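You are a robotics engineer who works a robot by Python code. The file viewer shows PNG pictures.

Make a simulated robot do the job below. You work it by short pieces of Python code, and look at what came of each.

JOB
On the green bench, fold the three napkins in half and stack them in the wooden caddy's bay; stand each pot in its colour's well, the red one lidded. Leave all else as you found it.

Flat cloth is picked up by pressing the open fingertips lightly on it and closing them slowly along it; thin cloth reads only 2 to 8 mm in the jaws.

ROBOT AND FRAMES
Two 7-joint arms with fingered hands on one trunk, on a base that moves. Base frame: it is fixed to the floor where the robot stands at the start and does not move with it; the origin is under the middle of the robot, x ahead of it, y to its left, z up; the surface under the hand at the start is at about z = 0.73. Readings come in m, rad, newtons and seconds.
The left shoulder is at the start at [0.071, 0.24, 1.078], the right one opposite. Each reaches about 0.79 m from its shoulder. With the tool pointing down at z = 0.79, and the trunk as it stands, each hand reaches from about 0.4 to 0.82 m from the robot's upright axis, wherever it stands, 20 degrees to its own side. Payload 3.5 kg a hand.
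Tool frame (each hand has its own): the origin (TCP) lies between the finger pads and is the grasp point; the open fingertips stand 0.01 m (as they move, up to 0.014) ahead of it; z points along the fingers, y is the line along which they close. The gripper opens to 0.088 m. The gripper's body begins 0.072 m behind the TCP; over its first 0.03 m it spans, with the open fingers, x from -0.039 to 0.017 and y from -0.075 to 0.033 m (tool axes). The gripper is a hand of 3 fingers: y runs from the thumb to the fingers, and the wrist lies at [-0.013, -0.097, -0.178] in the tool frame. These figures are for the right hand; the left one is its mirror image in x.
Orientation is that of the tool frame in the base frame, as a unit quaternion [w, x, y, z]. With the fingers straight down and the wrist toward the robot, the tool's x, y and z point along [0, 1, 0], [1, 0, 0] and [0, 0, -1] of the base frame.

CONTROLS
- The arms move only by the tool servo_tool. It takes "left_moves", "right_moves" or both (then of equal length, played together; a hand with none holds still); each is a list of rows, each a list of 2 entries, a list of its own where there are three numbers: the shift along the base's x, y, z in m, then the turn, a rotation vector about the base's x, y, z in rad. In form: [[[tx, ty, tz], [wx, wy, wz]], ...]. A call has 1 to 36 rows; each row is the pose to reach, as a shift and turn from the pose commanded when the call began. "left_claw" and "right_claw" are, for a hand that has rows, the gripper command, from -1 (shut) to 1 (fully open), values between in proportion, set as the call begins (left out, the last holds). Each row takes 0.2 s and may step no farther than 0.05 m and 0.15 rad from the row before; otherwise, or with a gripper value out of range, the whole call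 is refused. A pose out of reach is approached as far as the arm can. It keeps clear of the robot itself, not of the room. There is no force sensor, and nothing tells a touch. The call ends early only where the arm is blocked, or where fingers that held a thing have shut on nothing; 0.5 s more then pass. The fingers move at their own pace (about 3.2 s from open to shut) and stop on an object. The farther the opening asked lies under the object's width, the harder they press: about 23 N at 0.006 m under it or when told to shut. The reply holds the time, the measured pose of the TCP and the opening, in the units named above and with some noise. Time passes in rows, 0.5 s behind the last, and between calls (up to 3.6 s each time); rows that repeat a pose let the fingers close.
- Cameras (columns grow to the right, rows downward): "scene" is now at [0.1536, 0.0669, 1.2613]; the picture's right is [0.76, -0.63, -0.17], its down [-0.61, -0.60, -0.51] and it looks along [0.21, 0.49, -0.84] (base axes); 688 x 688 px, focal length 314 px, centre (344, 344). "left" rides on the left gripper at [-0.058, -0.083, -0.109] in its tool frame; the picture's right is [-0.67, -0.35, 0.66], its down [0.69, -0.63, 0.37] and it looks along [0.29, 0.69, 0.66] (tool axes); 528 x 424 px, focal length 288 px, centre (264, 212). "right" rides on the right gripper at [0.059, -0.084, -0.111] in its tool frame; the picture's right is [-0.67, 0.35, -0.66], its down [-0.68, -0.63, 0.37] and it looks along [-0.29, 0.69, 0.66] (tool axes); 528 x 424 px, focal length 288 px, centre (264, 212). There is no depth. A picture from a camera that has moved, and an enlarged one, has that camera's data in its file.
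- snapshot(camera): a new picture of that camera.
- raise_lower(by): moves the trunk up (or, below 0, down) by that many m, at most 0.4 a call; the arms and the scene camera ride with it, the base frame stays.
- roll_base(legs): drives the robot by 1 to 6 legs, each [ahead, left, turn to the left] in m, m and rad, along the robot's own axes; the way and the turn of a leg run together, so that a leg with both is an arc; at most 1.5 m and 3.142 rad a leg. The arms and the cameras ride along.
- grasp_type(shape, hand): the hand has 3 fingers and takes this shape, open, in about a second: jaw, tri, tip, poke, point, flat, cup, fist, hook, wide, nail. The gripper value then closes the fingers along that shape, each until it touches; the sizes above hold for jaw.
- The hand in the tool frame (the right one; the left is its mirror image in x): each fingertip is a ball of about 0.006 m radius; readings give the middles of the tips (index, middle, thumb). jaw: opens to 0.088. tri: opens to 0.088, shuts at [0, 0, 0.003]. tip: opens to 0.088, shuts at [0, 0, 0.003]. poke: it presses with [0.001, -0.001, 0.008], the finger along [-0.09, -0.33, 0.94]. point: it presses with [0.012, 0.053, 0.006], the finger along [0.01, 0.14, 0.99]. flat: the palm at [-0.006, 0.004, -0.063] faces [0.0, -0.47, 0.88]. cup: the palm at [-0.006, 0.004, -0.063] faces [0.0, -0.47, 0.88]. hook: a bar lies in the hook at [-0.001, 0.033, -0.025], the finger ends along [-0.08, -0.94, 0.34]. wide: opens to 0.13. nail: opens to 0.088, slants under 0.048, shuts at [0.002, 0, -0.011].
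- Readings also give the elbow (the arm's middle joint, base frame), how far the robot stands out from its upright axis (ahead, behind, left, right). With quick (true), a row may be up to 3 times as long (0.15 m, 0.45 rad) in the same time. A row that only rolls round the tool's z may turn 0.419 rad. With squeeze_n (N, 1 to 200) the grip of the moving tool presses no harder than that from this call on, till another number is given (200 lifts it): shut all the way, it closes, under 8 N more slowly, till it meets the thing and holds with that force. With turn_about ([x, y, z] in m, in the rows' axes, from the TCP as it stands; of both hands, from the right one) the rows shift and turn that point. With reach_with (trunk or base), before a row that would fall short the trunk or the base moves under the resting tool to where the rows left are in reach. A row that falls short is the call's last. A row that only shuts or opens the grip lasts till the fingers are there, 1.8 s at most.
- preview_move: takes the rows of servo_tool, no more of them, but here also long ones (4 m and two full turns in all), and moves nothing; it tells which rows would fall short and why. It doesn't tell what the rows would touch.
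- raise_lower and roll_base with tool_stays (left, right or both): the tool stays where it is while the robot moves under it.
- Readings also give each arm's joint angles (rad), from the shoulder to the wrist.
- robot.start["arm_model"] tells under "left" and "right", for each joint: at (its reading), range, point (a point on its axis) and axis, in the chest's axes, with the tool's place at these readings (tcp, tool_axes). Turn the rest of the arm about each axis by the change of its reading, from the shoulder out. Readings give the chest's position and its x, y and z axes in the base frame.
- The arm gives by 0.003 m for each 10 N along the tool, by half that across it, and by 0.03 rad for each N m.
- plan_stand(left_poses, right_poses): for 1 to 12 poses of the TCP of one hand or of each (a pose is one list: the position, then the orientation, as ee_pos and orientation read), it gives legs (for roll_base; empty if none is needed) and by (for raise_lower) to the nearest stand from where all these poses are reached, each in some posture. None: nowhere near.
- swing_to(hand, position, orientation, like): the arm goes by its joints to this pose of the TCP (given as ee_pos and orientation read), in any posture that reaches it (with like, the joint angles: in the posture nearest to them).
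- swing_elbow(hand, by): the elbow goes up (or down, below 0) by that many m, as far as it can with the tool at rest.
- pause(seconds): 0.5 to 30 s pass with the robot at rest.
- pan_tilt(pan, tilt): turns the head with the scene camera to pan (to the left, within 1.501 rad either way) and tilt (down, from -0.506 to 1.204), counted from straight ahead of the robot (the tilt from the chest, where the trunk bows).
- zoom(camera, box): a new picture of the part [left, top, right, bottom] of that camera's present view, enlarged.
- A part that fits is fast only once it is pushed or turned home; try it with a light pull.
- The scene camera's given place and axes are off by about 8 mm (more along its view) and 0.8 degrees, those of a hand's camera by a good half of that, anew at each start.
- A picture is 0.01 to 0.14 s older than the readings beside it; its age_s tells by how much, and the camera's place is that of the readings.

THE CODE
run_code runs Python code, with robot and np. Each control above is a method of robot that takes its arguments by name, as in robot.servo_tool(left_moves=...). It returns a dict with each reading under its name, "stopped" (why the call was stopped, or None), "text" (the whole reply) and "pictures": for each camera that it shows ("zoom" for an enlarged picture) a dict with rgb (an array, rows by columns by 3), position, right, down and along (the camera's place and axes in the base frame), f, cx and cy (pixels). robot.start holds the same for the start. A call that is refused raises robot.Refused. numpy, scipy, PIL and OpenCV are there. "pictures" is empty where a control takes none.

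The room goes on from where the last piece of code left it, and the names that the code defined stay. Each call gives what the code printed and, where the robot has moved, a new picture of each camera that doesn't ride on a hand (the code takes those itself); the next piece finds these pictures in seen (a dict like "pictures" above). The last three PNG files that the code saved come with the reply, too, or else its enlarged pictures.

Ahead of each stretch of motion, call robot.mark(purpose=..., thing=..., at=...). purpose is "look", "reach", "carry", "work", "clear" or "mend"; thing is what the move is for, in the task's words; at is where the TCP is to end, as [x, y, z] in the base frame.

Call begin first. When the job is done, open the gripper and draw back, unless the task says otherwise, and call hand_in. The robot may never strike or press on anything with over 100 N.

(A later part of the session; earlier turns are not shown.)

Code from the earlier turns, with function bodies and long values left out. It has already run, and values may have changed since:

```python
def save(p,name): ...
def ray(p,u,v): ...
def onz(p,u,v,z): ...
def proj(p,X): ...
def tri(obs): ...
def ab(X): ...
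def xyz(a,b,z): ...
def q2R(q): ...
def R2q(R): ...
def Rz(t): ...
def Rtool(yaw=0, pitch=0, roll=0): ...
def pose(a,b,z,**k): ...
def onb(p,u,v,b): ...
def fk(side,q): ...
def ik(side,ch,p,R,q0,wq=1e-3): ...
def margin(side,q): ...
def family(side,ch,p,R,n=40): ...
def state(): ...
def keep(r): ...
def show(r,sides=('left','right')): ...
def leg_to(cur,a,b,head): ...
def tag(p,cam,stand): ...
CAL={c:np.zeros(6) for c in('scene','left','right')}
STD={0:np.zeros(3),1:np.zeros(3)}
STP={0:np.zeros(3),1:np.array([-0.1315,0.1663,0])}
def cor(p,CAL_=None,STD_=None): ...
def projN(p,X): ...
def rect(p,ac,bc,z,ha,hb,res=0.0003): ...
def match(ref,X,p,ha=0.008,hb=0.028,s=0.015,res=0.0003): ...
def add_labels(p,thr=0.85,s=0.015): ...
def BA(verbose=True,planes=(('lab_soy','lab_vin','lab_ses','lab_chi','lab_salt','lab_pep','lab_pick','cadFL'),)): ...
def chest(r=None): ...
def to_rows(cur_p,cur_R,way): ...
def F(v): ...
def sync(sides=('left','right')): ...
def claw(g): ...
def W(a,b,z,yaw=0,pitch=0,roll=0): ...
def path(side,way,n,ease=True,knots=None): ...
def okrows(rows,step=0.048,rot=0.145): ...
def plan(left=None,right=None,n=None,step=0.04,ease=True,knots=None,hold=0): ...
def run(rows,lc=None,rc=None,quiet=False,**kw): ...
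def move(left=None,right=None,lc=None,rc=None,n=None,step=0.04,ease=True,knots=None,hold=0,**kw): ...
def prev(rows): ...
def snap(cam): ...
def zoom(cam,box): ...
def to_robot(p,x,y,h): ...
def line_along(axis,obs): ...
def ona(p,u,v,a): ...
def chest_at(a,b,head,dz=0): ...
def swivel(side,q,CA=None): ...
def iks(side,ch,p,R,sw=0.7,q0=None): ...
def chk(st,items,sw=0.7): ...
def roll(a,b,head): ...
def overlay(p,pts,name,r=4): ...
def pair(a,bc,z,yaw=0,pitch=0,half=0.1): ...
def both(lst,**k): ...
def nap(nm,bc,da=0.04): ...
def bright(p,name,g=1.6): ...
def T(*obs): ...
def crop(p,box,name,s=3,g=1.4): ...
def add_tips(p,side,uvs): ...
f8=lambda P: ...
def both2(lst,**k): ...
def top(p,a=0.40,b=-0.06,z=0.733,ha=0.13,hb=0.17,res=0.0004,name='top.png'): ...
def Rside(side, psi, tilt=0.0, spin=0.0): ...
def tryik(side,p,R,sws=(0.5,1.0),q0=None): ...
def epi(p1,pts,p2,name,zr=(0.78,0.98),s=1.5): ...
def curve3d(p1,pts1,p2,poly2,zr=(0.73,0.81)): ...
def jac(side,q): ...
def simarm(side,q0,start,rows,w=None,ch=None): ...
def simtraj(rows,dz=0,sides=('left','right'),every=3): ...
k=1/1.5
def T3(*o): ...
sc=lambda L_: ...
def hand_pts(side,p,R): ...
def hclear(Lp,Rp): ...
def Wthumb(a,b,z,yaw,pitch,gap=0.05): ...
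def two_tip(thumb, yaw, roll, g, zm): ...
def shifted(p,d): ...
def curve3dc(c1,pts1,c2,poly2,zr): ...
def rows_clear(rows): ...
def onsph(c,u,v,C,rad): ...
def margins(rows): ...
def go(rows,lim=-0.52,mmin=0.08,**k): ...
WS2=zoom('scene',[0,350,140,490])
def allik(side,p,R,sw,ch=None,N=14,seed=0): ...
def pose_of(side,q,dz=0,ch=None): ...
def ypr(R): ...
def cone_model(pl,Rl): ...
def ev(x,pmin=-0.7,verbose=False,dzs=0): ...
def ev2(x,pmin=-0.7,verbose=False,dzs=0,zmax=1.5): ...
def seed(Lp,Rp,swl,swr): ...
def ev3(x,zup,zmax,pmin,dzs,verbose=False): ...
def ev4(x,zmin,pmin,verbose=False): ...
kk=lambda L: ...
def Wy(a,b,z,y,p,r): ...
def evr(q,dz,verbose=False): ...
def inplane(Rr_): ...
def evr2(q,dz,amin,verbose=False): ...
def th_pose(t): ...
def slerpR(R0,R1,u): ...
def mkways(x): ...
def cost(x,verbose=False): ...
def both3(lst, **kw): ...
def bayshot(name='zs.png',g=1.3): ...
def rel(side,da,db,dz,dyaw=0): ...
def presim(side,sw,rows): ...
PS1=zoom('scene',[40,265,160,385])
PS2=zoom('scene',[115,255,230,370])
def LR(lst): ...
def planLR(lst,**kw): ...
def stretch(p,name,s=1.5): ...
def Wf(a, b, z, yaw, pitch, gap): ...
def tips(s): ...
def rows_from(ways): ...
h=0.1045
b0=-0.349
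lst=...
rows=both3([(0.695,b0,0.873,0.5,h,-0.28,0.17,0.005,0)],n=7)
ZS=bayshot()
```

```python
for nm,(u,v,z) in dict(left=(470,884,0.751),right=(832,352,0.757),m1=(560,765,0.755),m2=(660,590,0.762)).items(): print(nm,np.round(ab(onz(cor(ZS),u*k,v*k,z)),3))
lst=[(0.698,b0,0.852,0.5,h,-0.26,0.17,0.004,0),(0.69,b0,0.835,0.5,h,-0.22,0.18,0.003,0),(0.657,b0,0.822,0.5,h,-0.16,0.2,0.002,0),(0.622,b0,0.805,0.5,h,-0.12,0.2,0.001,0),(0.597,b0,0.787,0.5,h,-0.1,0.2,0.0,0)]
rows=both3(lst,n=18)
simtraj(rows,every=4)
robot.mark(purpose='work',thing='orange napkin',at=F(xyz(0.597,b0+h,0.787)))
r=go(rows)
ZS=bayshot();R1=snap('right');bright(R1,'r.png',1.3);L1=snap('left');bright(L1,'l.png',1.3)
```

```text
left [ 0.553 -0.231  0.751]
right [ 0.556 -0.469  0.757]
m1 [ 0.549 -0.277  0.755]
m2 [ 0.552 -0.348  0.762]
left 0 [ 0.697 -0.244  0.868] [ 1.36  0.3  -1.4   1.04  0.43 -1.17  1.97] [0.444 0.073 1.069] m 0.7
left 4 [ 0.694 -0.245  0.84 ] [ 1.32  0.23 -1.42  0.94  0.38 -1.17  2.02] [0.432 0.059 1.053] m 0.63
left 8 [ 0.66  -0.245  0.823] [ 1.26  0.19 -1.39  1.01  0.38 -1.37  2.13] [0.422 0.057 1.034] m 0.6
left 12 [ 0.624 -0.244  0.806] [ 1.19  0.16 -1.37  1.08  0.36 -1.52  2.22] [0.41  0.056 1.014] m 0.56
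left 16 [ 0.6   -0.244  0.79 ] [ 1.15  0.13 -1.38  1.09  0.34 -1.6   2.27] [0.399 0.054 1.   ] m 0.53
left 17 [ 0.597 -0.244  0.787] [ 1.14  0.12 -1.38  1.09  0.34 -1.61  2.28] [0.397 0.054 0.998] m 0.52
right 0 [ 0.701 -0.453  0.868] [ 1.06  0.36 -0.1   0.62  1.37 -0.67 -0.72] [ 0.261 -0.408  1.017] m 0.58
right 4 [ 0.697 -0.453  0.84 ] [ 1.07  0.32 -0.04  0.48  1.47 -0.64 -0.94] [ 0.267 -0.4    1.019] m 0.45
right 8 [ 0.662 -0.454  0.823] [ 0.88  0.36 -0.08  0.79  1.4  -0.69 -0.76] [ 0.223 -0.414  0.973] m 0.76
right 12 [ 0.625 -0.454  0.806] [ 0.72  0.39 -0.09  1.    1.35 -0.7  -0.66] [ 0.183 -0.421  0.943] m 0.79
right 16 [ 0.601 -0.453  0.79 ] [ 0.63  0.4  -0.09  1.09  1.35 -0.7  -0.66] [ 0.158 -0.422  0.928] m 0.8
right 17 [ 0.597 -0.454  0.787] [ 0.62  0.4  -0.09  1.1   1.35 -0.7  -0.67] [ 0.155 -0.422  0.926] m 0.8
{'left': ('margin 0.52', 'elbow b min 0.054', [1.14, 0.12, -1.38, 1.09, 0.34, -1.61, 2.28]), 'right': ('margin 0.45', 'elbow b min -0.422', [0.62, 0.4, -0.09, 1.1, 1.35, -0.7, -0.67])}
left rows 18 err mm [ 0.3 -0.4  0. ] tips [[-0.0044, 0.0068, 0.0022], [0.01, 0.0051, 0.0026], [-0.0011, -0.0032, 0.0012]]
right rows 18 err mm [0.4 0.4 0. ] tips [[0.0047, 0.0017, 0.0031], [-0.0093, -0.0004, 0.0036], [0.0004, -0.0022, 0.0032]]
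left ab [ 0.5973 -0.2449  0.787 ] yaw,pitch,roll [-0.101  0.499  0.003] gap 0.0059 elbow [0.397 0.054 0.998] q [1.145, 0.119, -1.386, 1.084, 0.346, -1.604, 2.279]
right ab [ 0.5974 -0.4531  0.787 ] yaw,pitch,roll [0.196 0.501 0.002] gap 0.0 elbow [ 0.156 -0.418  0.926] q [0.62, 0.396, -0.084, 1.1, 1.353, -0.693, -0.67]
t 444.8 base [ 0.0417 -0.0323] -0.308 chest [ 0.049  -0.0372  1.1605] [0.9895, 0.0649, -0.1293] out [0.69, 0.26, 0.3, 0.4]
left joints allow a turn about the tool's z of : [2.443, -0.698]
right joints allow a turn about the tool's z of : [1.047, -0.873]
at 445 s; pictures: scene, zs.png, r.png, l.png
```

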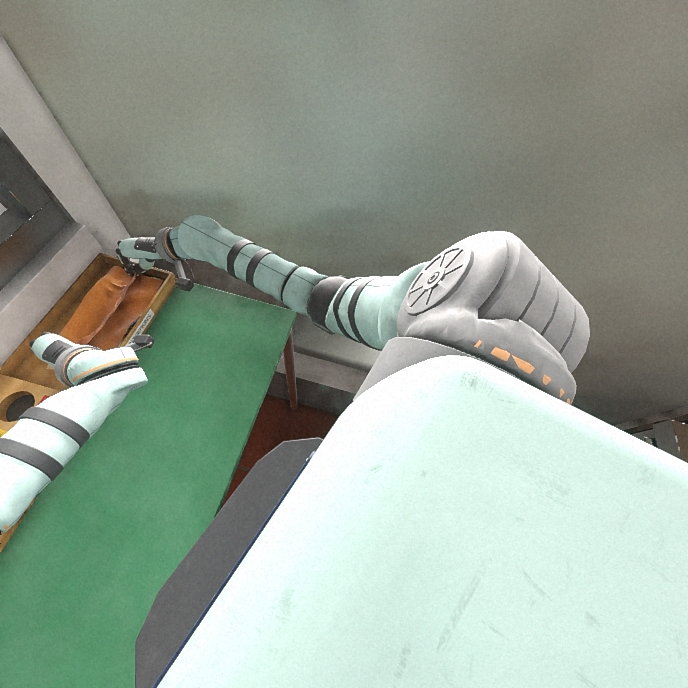

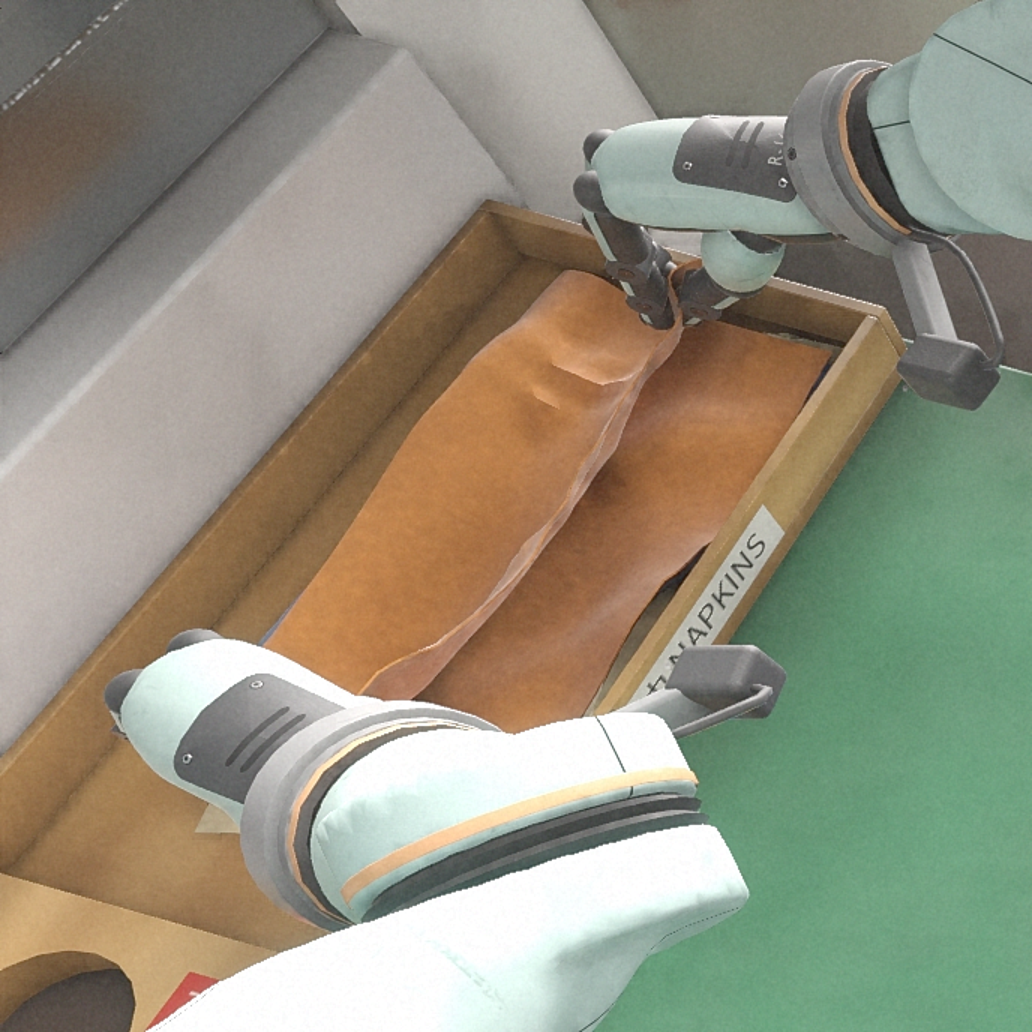

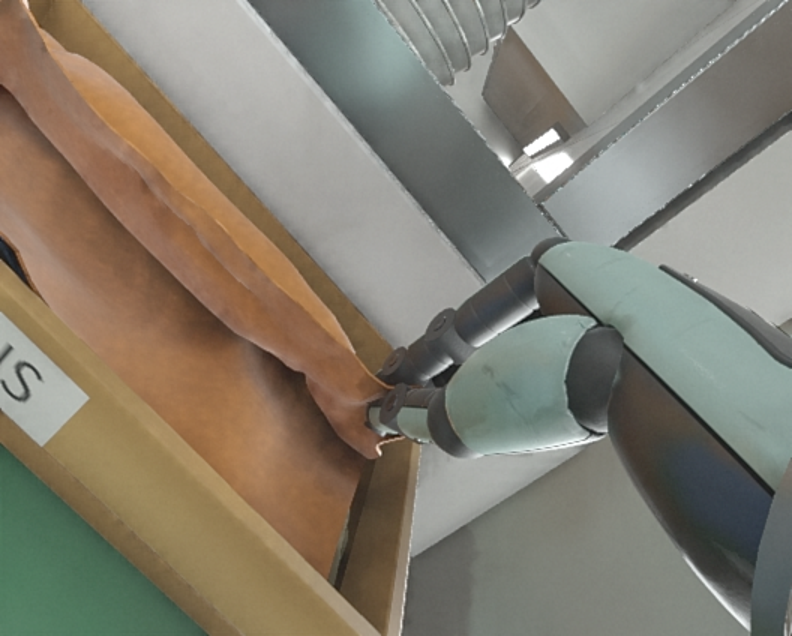

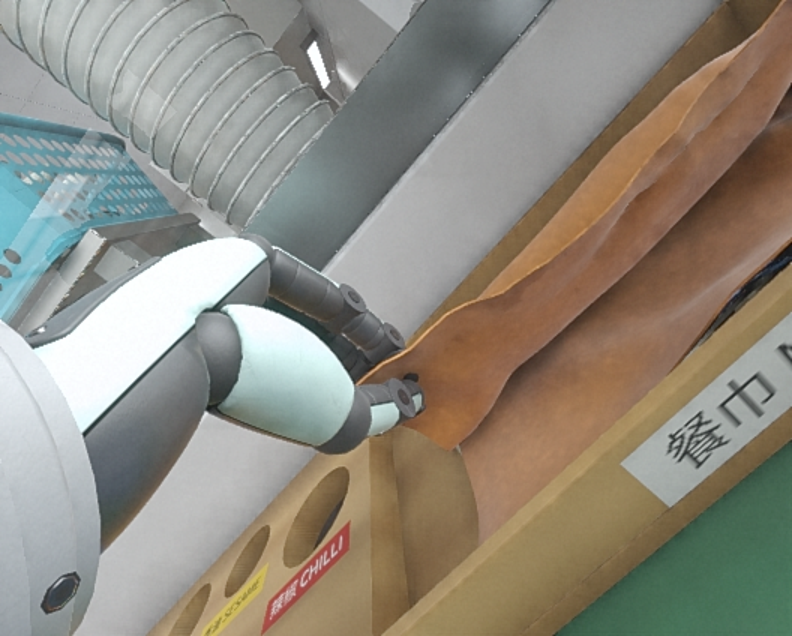

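```python
for nm,(u,v,z) in dict(foldR=(566,272,0.76),f2=(480,352,0.76),f3=(415,430,0.765),f4=(340,540,0.76),f5=(275,630,0.755),hemR=(832,352,0.757)).items(): print(nm,np.round(ab(onz(cor(ZS),u*k,v*k,z)),3))
print('top edge');curve3d(ZS,kk([(655,345),(630,385),(600,440),(550,520),(490,600),(430,645),(385,668)]),L1,kk([(790,5),(745,45),(700,100),(640,185),(570,250),(500,292),(450,312),(405,348),(360,380)]),zr=(0.76,0.82))
```

```text
foldR [ 0.668 -0.467  0.76 ]
f2 [ 0.674 -0.421  0.76 ]
f3 [ 0.668 -0.38   0.765]
f4 [ 0.667 -0.331  0.76 ]
f5 [ 0.668 -0.294  0.755]
hemR [ 0.555 -0.469  0.757]
top edge
(437, 230) [ 0.6163 -0.4468  0.76  ] 47.0
(420, 257) [ 0.5963 -0.416   0.7805] 11.8
(400, 293) [ 0.5837 -0.3861  0.79  ] 0.3
(367, 347) [ 0.5852 -0.3531  0.7835] 0.5
(327, 400) [ 0.5839 -0.3179  0.784 ] 0.4
(287, 430) [ 0.5865 -0.2946  0.7895] 0.4
(257, 445) [ 0.5895 -0.281   0.795 ] 0.4
at 445 s; pictures: none, as the robot has not moved
```

```python
rows=both3([(0.580,b0,0.778,0.75,h,-0.12,0.18,-0.001,0)],n=6)
robot.mark(purpose='work',thing='orange napkin',at=F(xyz(0.58,b0+h,0.778)))
r=go(rows)
ZS=bayshot();R1=snap('right');bright(R1,'r.png',1.3);L1=snap('left');bright(L1,'l.png',1.3)
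```

```text
{'left': ('margin 0.45', 'elbow b min 0.046', [1.07, 0.05, -1.5, 1.01, 0.1, -1.71, 2.5]), 'right': ('margin 0.67', 'elbow b min -0.419', [0.5, 0.27, 0.11, 1.09, 1.78, -0.66, -1.28])}
left rows 6 err mm [-0.1 -0.4 -0.3] tips [[-0.0044, 0.0068, 0.0022], [0.01, 0.0048, 0.0005], [-0.0011, -0.0032, 0.0012]]
right rows 6 err mm [0.  0.7 0.6] tips [[0.0047, 0.0017, 0.0031], [-0.0093, -0.0004, 0.0036], [-0.0003, -0.0048, 0.0034]]
left ab [ 0.5799 -0.2449  0.7777] yaw,pitch,roll [-0.124  0.751 -0.003] gap 0.0059 elbow [0.372 0.05  0.973] q [1.061, 0.051, -1.492, 1.011, 0.077, -1.702, 2.491]
right ab [ 0.579  -0.4528  0.7786] yaw,pitch,roll [ 0.179  0.751 -0.002] gap 0.0 elbow [ 0.131 -0.386  0.898] q [0.503, 0.271, 0.11, 1.089, 1.784, -0.654, -1.292]
t 446.4 base [ 0.0417 -0.0323] -0.308 chest [ 0.0485 -0.0371  1.1605] [0.9895, 0.0649, -0.1288] out [0.66, 0.26, 0.31, 0.39]
left joints allow a turn about the tool's z of : [3.142, -0.524]
right joints allow a turn about the tool's z of : [0.349, -1.396]
at 446 s; pictures: scene, zs.png, r.png, l.png
```

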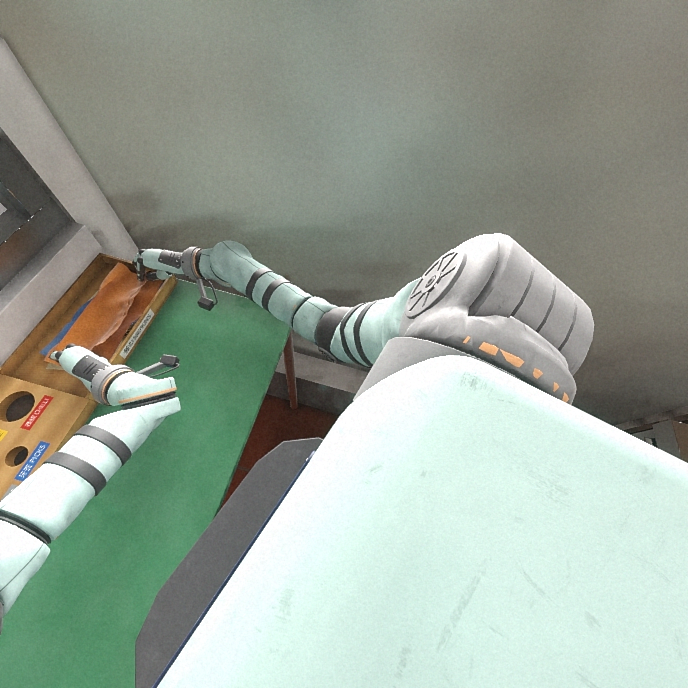

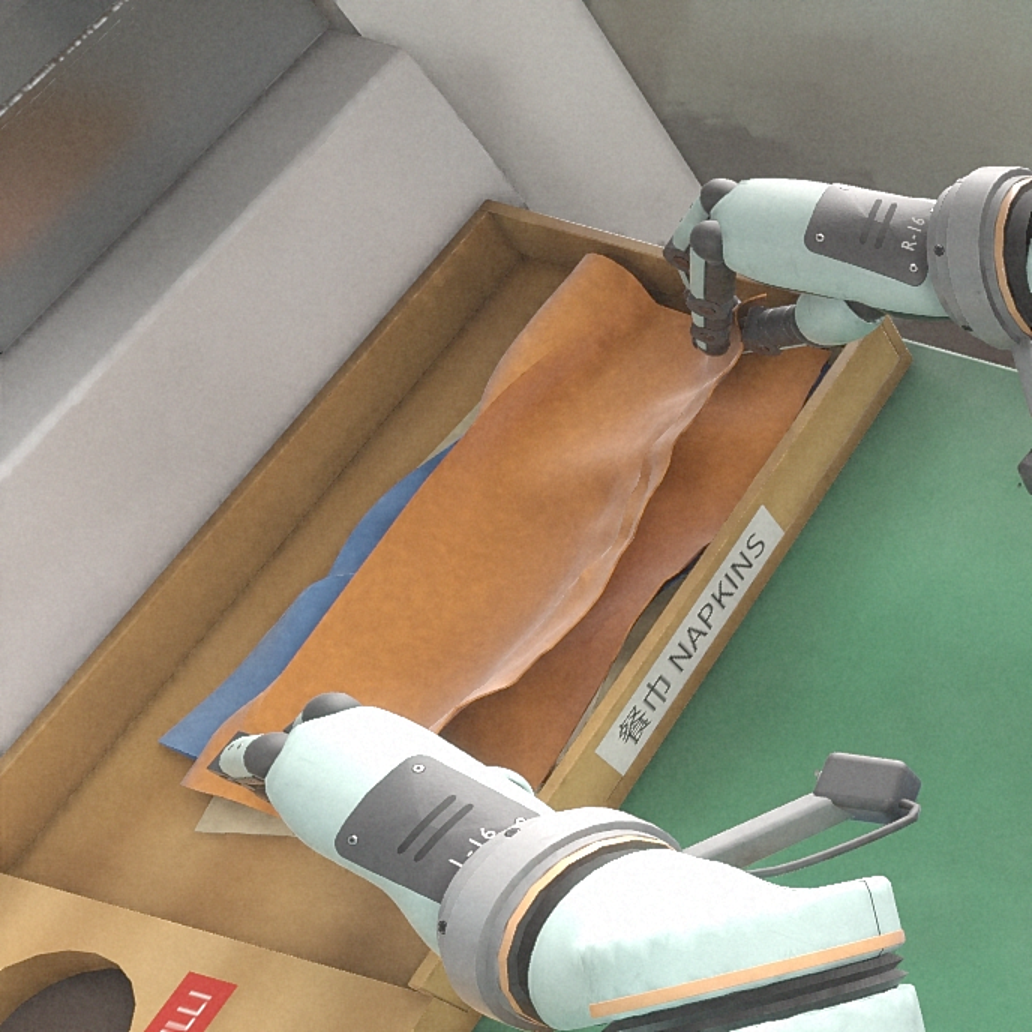

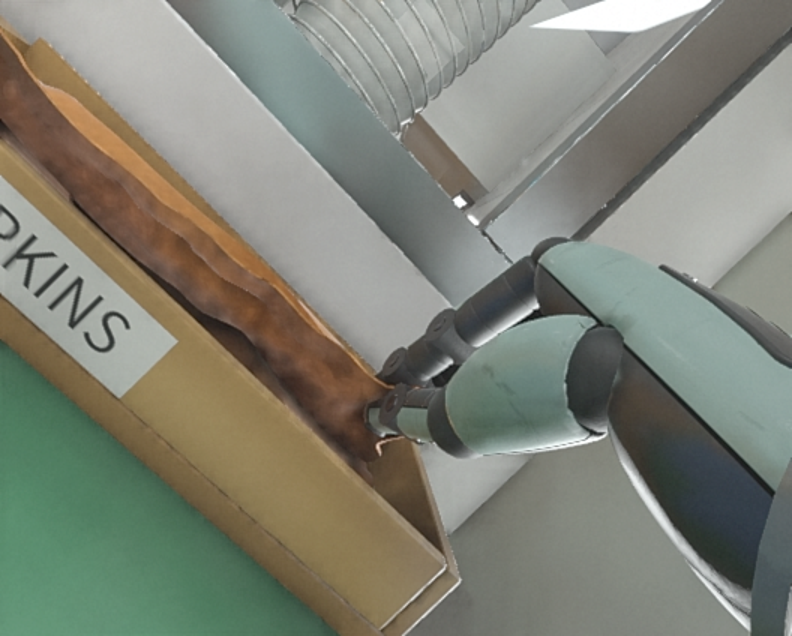

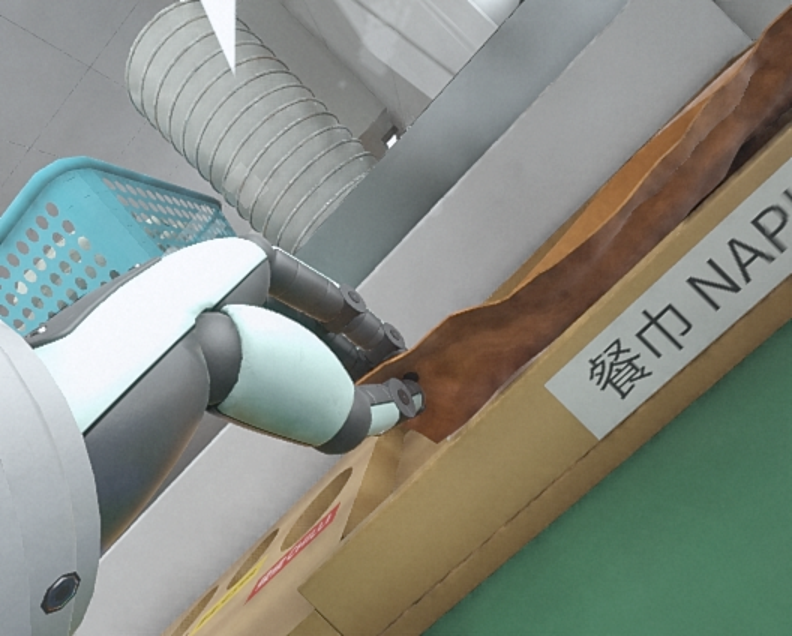

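```python
print(tips('left'),tips('right'))
robot.mark(purpose='clear',thing='orange napkin',at=F(xyz(0.50,-0.245,0.84)))
rows=plan(left=[rel('left',0.008,0,0.009)],right=[rel('right',0.008,0,0.009)],n=5,ease=False)
r=go(rows,lc=claw(0.028),rc=claw(0.028))
print(tips('left'),tips('right'))
Z=bayshot('zs.png');Lr=snap('left');Rr=snap('right');bright(Lr,'l.png',1.3);bright(Rr,'r.png',1.3)
```

```text
[array([ 0.5858, -0.25  ,  0.7807]), array([ 0.585 , -0.2354,  0.7806]), array([ 0.5783, -0.2458,  0.7746])] [array([ 0.5815, -0.4476,  0.7775]), array([ 0.5828, -0.4616,  0.7757]), array([ 0.5779, -0.4533,  0.7728])]
{'left': ('margin 0.45', 'elbow b min 0.047', [1.08, 0.07, -1.48, 1.03, 0.1, -1.7, 2.47]), 'right': ('margin 0.68', 'elbow b min -0.392', [0.53, 0.28, 0.09, 1.09, 1.75, -0.64, -1.25])}
left rows 5 err mm [ 0.1 -0.1 -0.4] tips [[-0.0046, 0.019, 0.003], [0.0107, 0.0202, 0.0034], [0.0005, -0.0215, 0.0034]]
right rows 5 err mm [-0.3 -0.1  0. ] tips [[0.0052, 0.0205, 0.0026], [-0.0085, 0.0187, 0.0042], [-0.0001, -0.021, 0.0029]]
left ab [ 0.5881 -0.2446  0.7866] yaw,pitch,roll [-0.122  0.751 -0.004] gap 0.0264 elbow [0.378 0.052 0.978] q [1.077, 0.068, -1.477, 1.03, 0.086, -1.693, 2.468]
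right ab [ 0.5867 -0.4536  0.787 ] yaw,pitch,roll [0.179 0.75  0.001] gap 0.0288 elbow [ 0.136 -0.389  0.902] q [0.524, 0.281, 0.096, 1.087, 1.761, -0.644, -1.257]
t 447.7 base [ 0.0417 -0.0323] -0.308 chest [ 0.0487 -0.0371  1.1605] [0.9895, 0.0649, -0.129] out [0.68, 0.26, 0.3, 0.39]
left joints allow a turn about the tool's z of : [3.142, -0.524]
right joints allow a turn about the tool's z of : [0.873, -1.222]
[array([ 0.6033, -0.2511,  0.7974]), array([ 0.6064, -0.236 ,  0.7979]), array([ 0.5749, -0.2424,  0.7694])] [array([ 0.6023, -0.4455,  0.7991]), array([ 0.6045, -0.459 ,  0.7967]), array([ 0.5735, -0.4561,  0.7706])]
at 448 s; pictures: scene, zs.png, l.png, r.png
```

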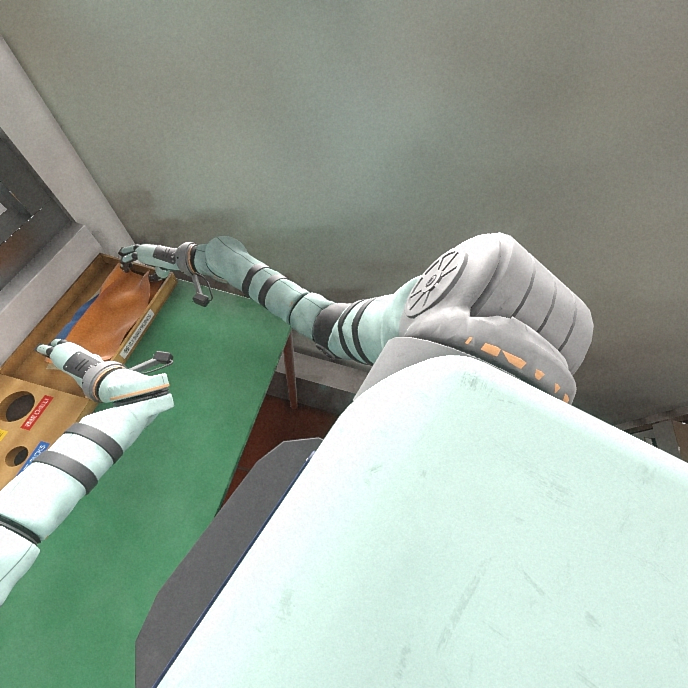

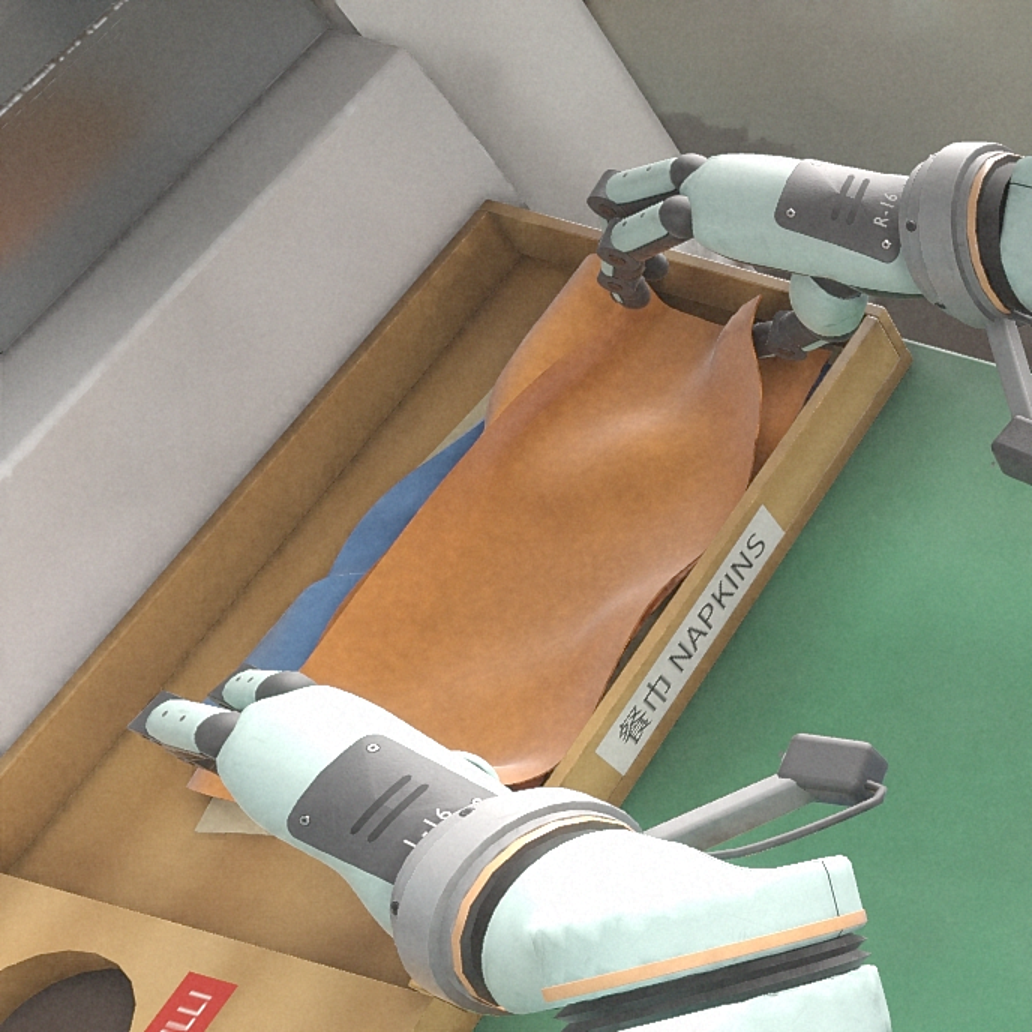

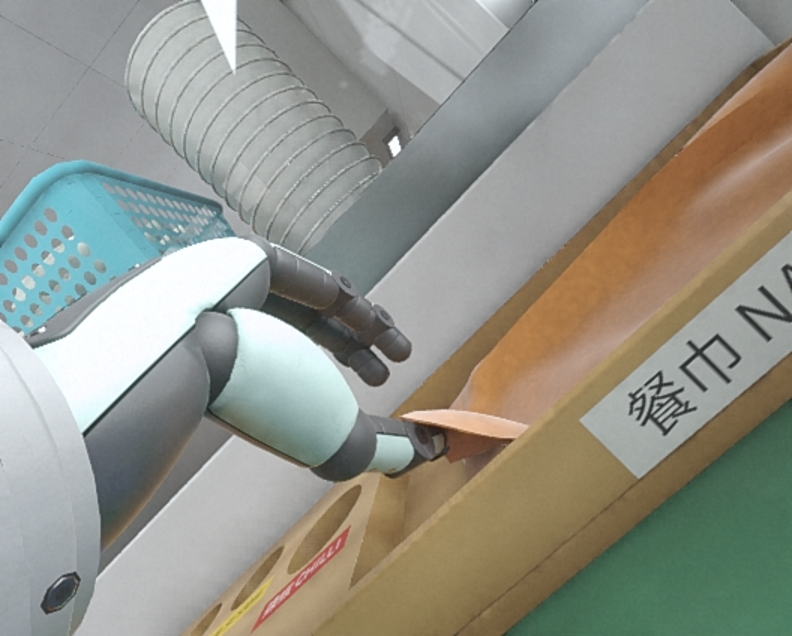

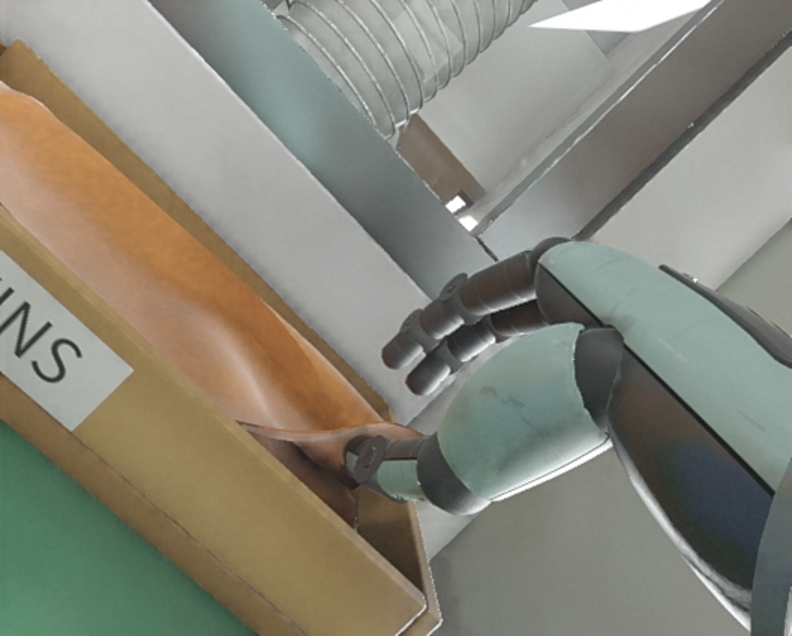

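```python
rows=plan(left=[rel('left',-0.02,0,0.005),rel('left',-0.045,0,0.014),rel('left',-0.09,0,0.055)],right=[rel('right',-0.02,0,0.005),rel('right',-0.045,0,0.014),rel('right',-0.09,0.0,0.055)],n=9,ease=True)
r=go(rows)
Z=bayshot('zs.png');Lr=snap('left');Rr=snap('right');bright(Lr,'l.png',1.3);bright(Rr,'r.png',1.3)
```

```text
{'left': ('margin 0.47', 'elbow b min 0.051', [0.95, 0.08, -1.35, 1.45, 0.13, -2.1, 2.39]), 'right': ('margin 0.69', 'elbow b min -0.417', [0.22, 0.44, 0.04, 1.64, 1.51, -0.64, -0.75])}
left rows 9 err mm [-0.5  0.2 -0.2] tips [[-0.0046, 0.019, 0.003], [0.0107, 0.0202, 0.0034], [0.0005, -0.0215, 0.0034]]
right rows 9 err mm [0.2 0.5 0.6] tips [[0.0052, 0.0205, 0.0026], [-0.0085, 0.0187, 0.0042], [-0.0001, -0.021, 0.0029]]
left ab [ 0.4975 -0.2443  0.8418] yaw,pitch,roll [-0.125  0.75  -0.001] gap 0.0264 elbow [0.365 0.071 0.953] q [0.956, 0.089, -1.37, 1.452, 0.143, -2.108, 2.41]
right ab [ 0.4972 -0.453   0.8426] yaw,pitch,roll [ 0.179  0.748 -0.001] gap 0.0288 elbow [ 0.034 -0.414  0.888] q [0.223, 0.438, 0.04, 1.635, 1.511, -0.634, -0.756]
t 449.9 base [ 0.0417 -0.0323] -0.308 chest [ 0.0475 -0.0371  1.161 ] [0.9897, 0.065, -0.1276] out [0.6, 0.26, 0.3, 0.43]
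left joints allow a turn about the tool's z of : [2.269, -0.524]
right joints allow a turn about the tool's z of : [0.698, -6.283]
at 450 s; pictures: scene, zs.png, l.png, r.png
```

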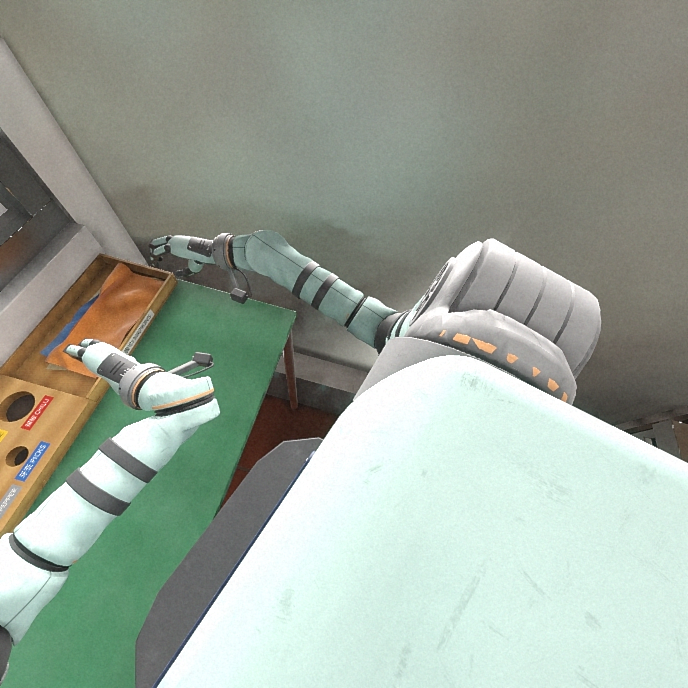

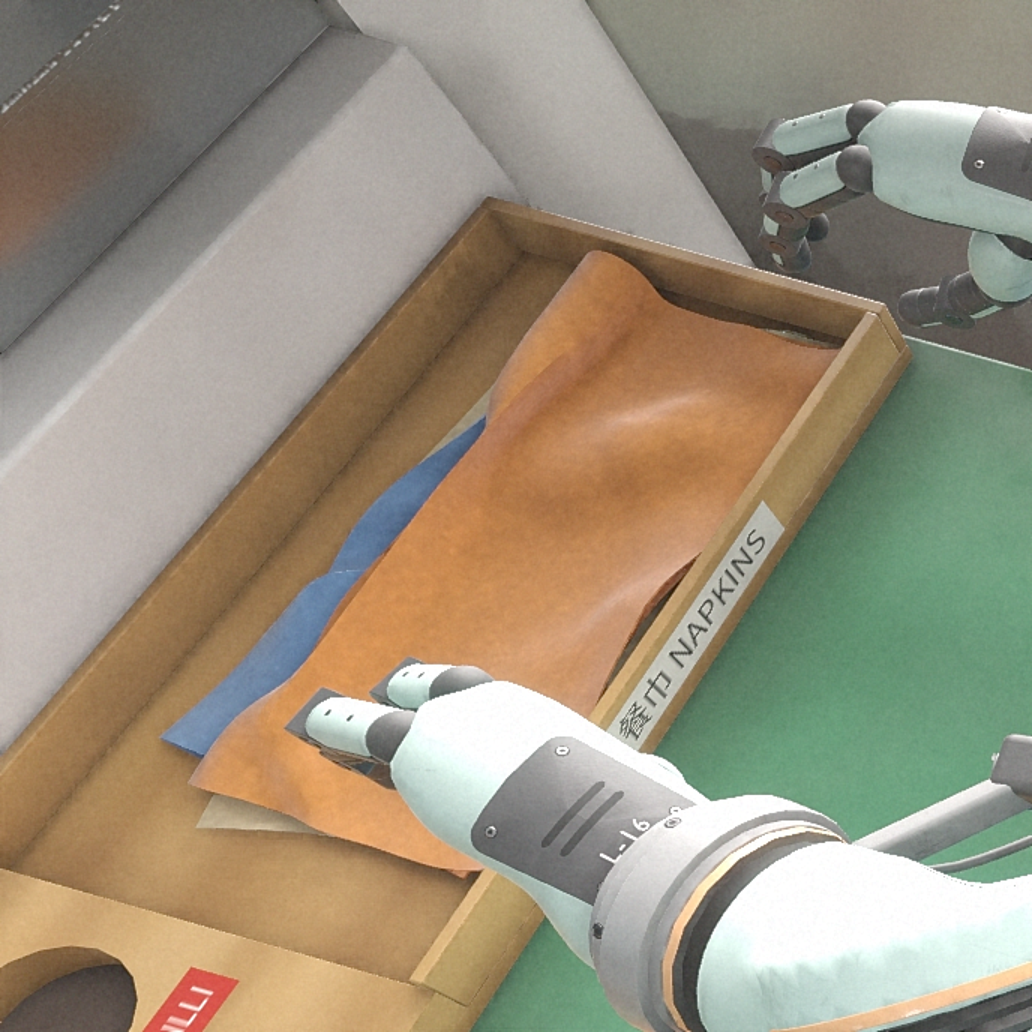

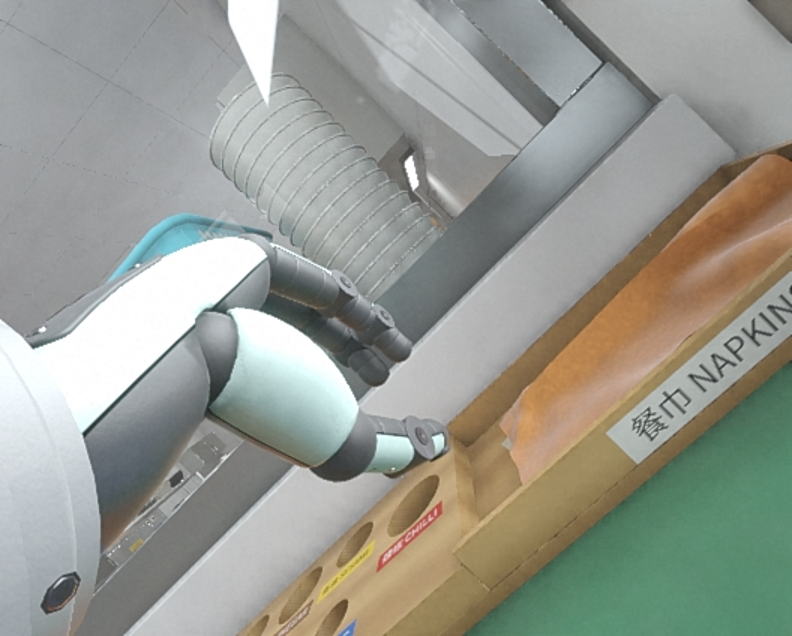

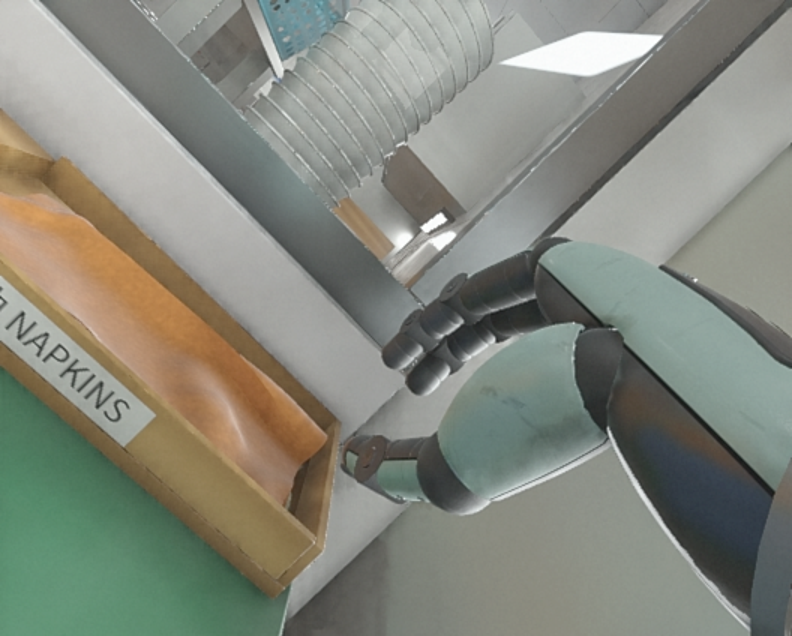

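```python
ORG_FINAL=(Z,Lr,Rr)
for n in ['Z0a','Z0b','Z1b','Z1c','Z3b','Z3c','Z5','ZL0a','ZR1a','ZR1b','L9','R9','WL3','WS2','PS1','PS2','PS3','RW1','LW1','WL1','WL2','WS1']:
    p=globals()[n];c_=cor(p);print(n,p['cam'],p['stand'],p['rgb'].shape,round(p['f']),np.round(ab(np.array(c_['position'])),3),np.round(ab(np.array(c_['along'])),2))
bright(PS1,'a.png',1.2);bright(PS2,'b.png',1.2);bright(WS2,'c.png',1.2)
print(CAL,STD,STP)
```

```text
Z0a scene 0 (688, 688, 3) 1273 [0.173 0.008 1.263] [ 0.37  0.38 -0.85]
Z0b scene 0 (688, 688, 3) 807 [0.173 0.008 1.263] [ 0.37  0.38 -0.85]
Z1b scene 0 (688, 688, 3) 866 [ 0.176 -0.068  1.255] [ 0.39 -0.15 -0.91]
Z1c scene 0 (688, 688, 3) 984 [ 0.176 -0.068  1.255] [ 0.39 -0.15 -0.91]
Z3b scene 1 (688, 688, 3) 1664 [0.079 0.205 1.34 ] [ 0.46  0.   -0.89]
Z3c scene 1 (688, 688, 3) 1546 [0.079 0.205 1.34 ] [ 0.46  0.   -0.89]
Z5 scene 3 (688, 688, 3) 1352 [ 0.17  -0.075  1.34 ] [ 0.44 -0.14 -0.89]
ZL0a left 0 (424, 528, 3) 508 [0.412 0.228 1.102] [ 0.75  0.01 -0.66]
ZR1a right 1 (424, 528, 3) 1012 [0.321 0.285 1.14 ] [ 0.69 -0.28 -0.67]
ZR1b right 1 (424, 528, 3) 893 [0.321 0.285 1.14 ] [ 0.69 -0.28 -0.67]
L9 left 2 (424, 528, 3) 288 [ 0.37  -0.09   0.933] [ 0.69  0.34 -0.64]
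R9 right 2 (424, 528, 3) 288 [ 0.384 -0.164  0.929] [ 0.73 -0.23 -0.65]
WL3 left 3 (424, 528, 3) 1265 [ 0.571 -0.196  1.235] [ 0.01  0.59 -0.81]
WS2 scene 3 (688, 688, 3) 1546 [ 0.162 -0.101  1.346] [ 0.4  -0.32 -0.86]
PS1 scene 3 (688, 688, 3) 1803 [ 0.166 -0.074  1.337] [ 0.4  -0.12 -0.91]
PS2 scene 3 (688, 688, 3) 1882 [ 0.166 -0.074  1.337] [ 0.4  -0.12 -0.91]
PS3 scene 3 (688, 688, 3) 1546 [ 0.166 -0.074  1.337] [ 0.4  -0.12 -0.91]
RW1 right 3 (424, 528, 3) 717 [ 0.265 -0.138  0.888] [ 0.8  -0.04 -0.59]
LW1 left 3 (424, 528, 3) 717 [ 0.253 -0.054  0.891] [ 0.78  0.22 -0.59]
WL1 left 3 (424, 528, 3) 1265 [ 0.571 -0.196  1.235] [ 0.01  0.59 -0.81]
WL2 left 3 (424, 528, 3) 1265 [ 0.571 -0.196  1.235] [ 0.01  0.59 -0.81]
WS1 scene 3 (688, 688, 3) 1352 [ 0.162 -0.101  1.346] [ 0.4  -0.32 -0.86]
{'scene': array([-0.0116, -0.0026, -0.0037,  0.0009, -0.0058,  0.001 ]), 'left': array([-0.0025, -0.0057, -0.0042,  0.0023,  0.0023, -0.0135]), 'right': array([-0.0035, -0.0081, -0.0065, -0.0017, -0.0023, -0.0023])} {0: array([0., 0., 0.]), 1: array([-0.0003,  0.0001, -0.0003]), 2: array([0.0008, 0.0002, 0.0006]), 3: array([ 0.0005, -0.0004,  0.0012])} {0: array([0., 0., 0.]), 1: array([-0.1315,  0.1663,  0.    ]), 2: array([ 0.0679, -0.0596,  0.    ]), 3: array([ 0.0505, -0.0147,  0.    ])}
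at 450 s; pictures: a.png, b.png, c.png
```

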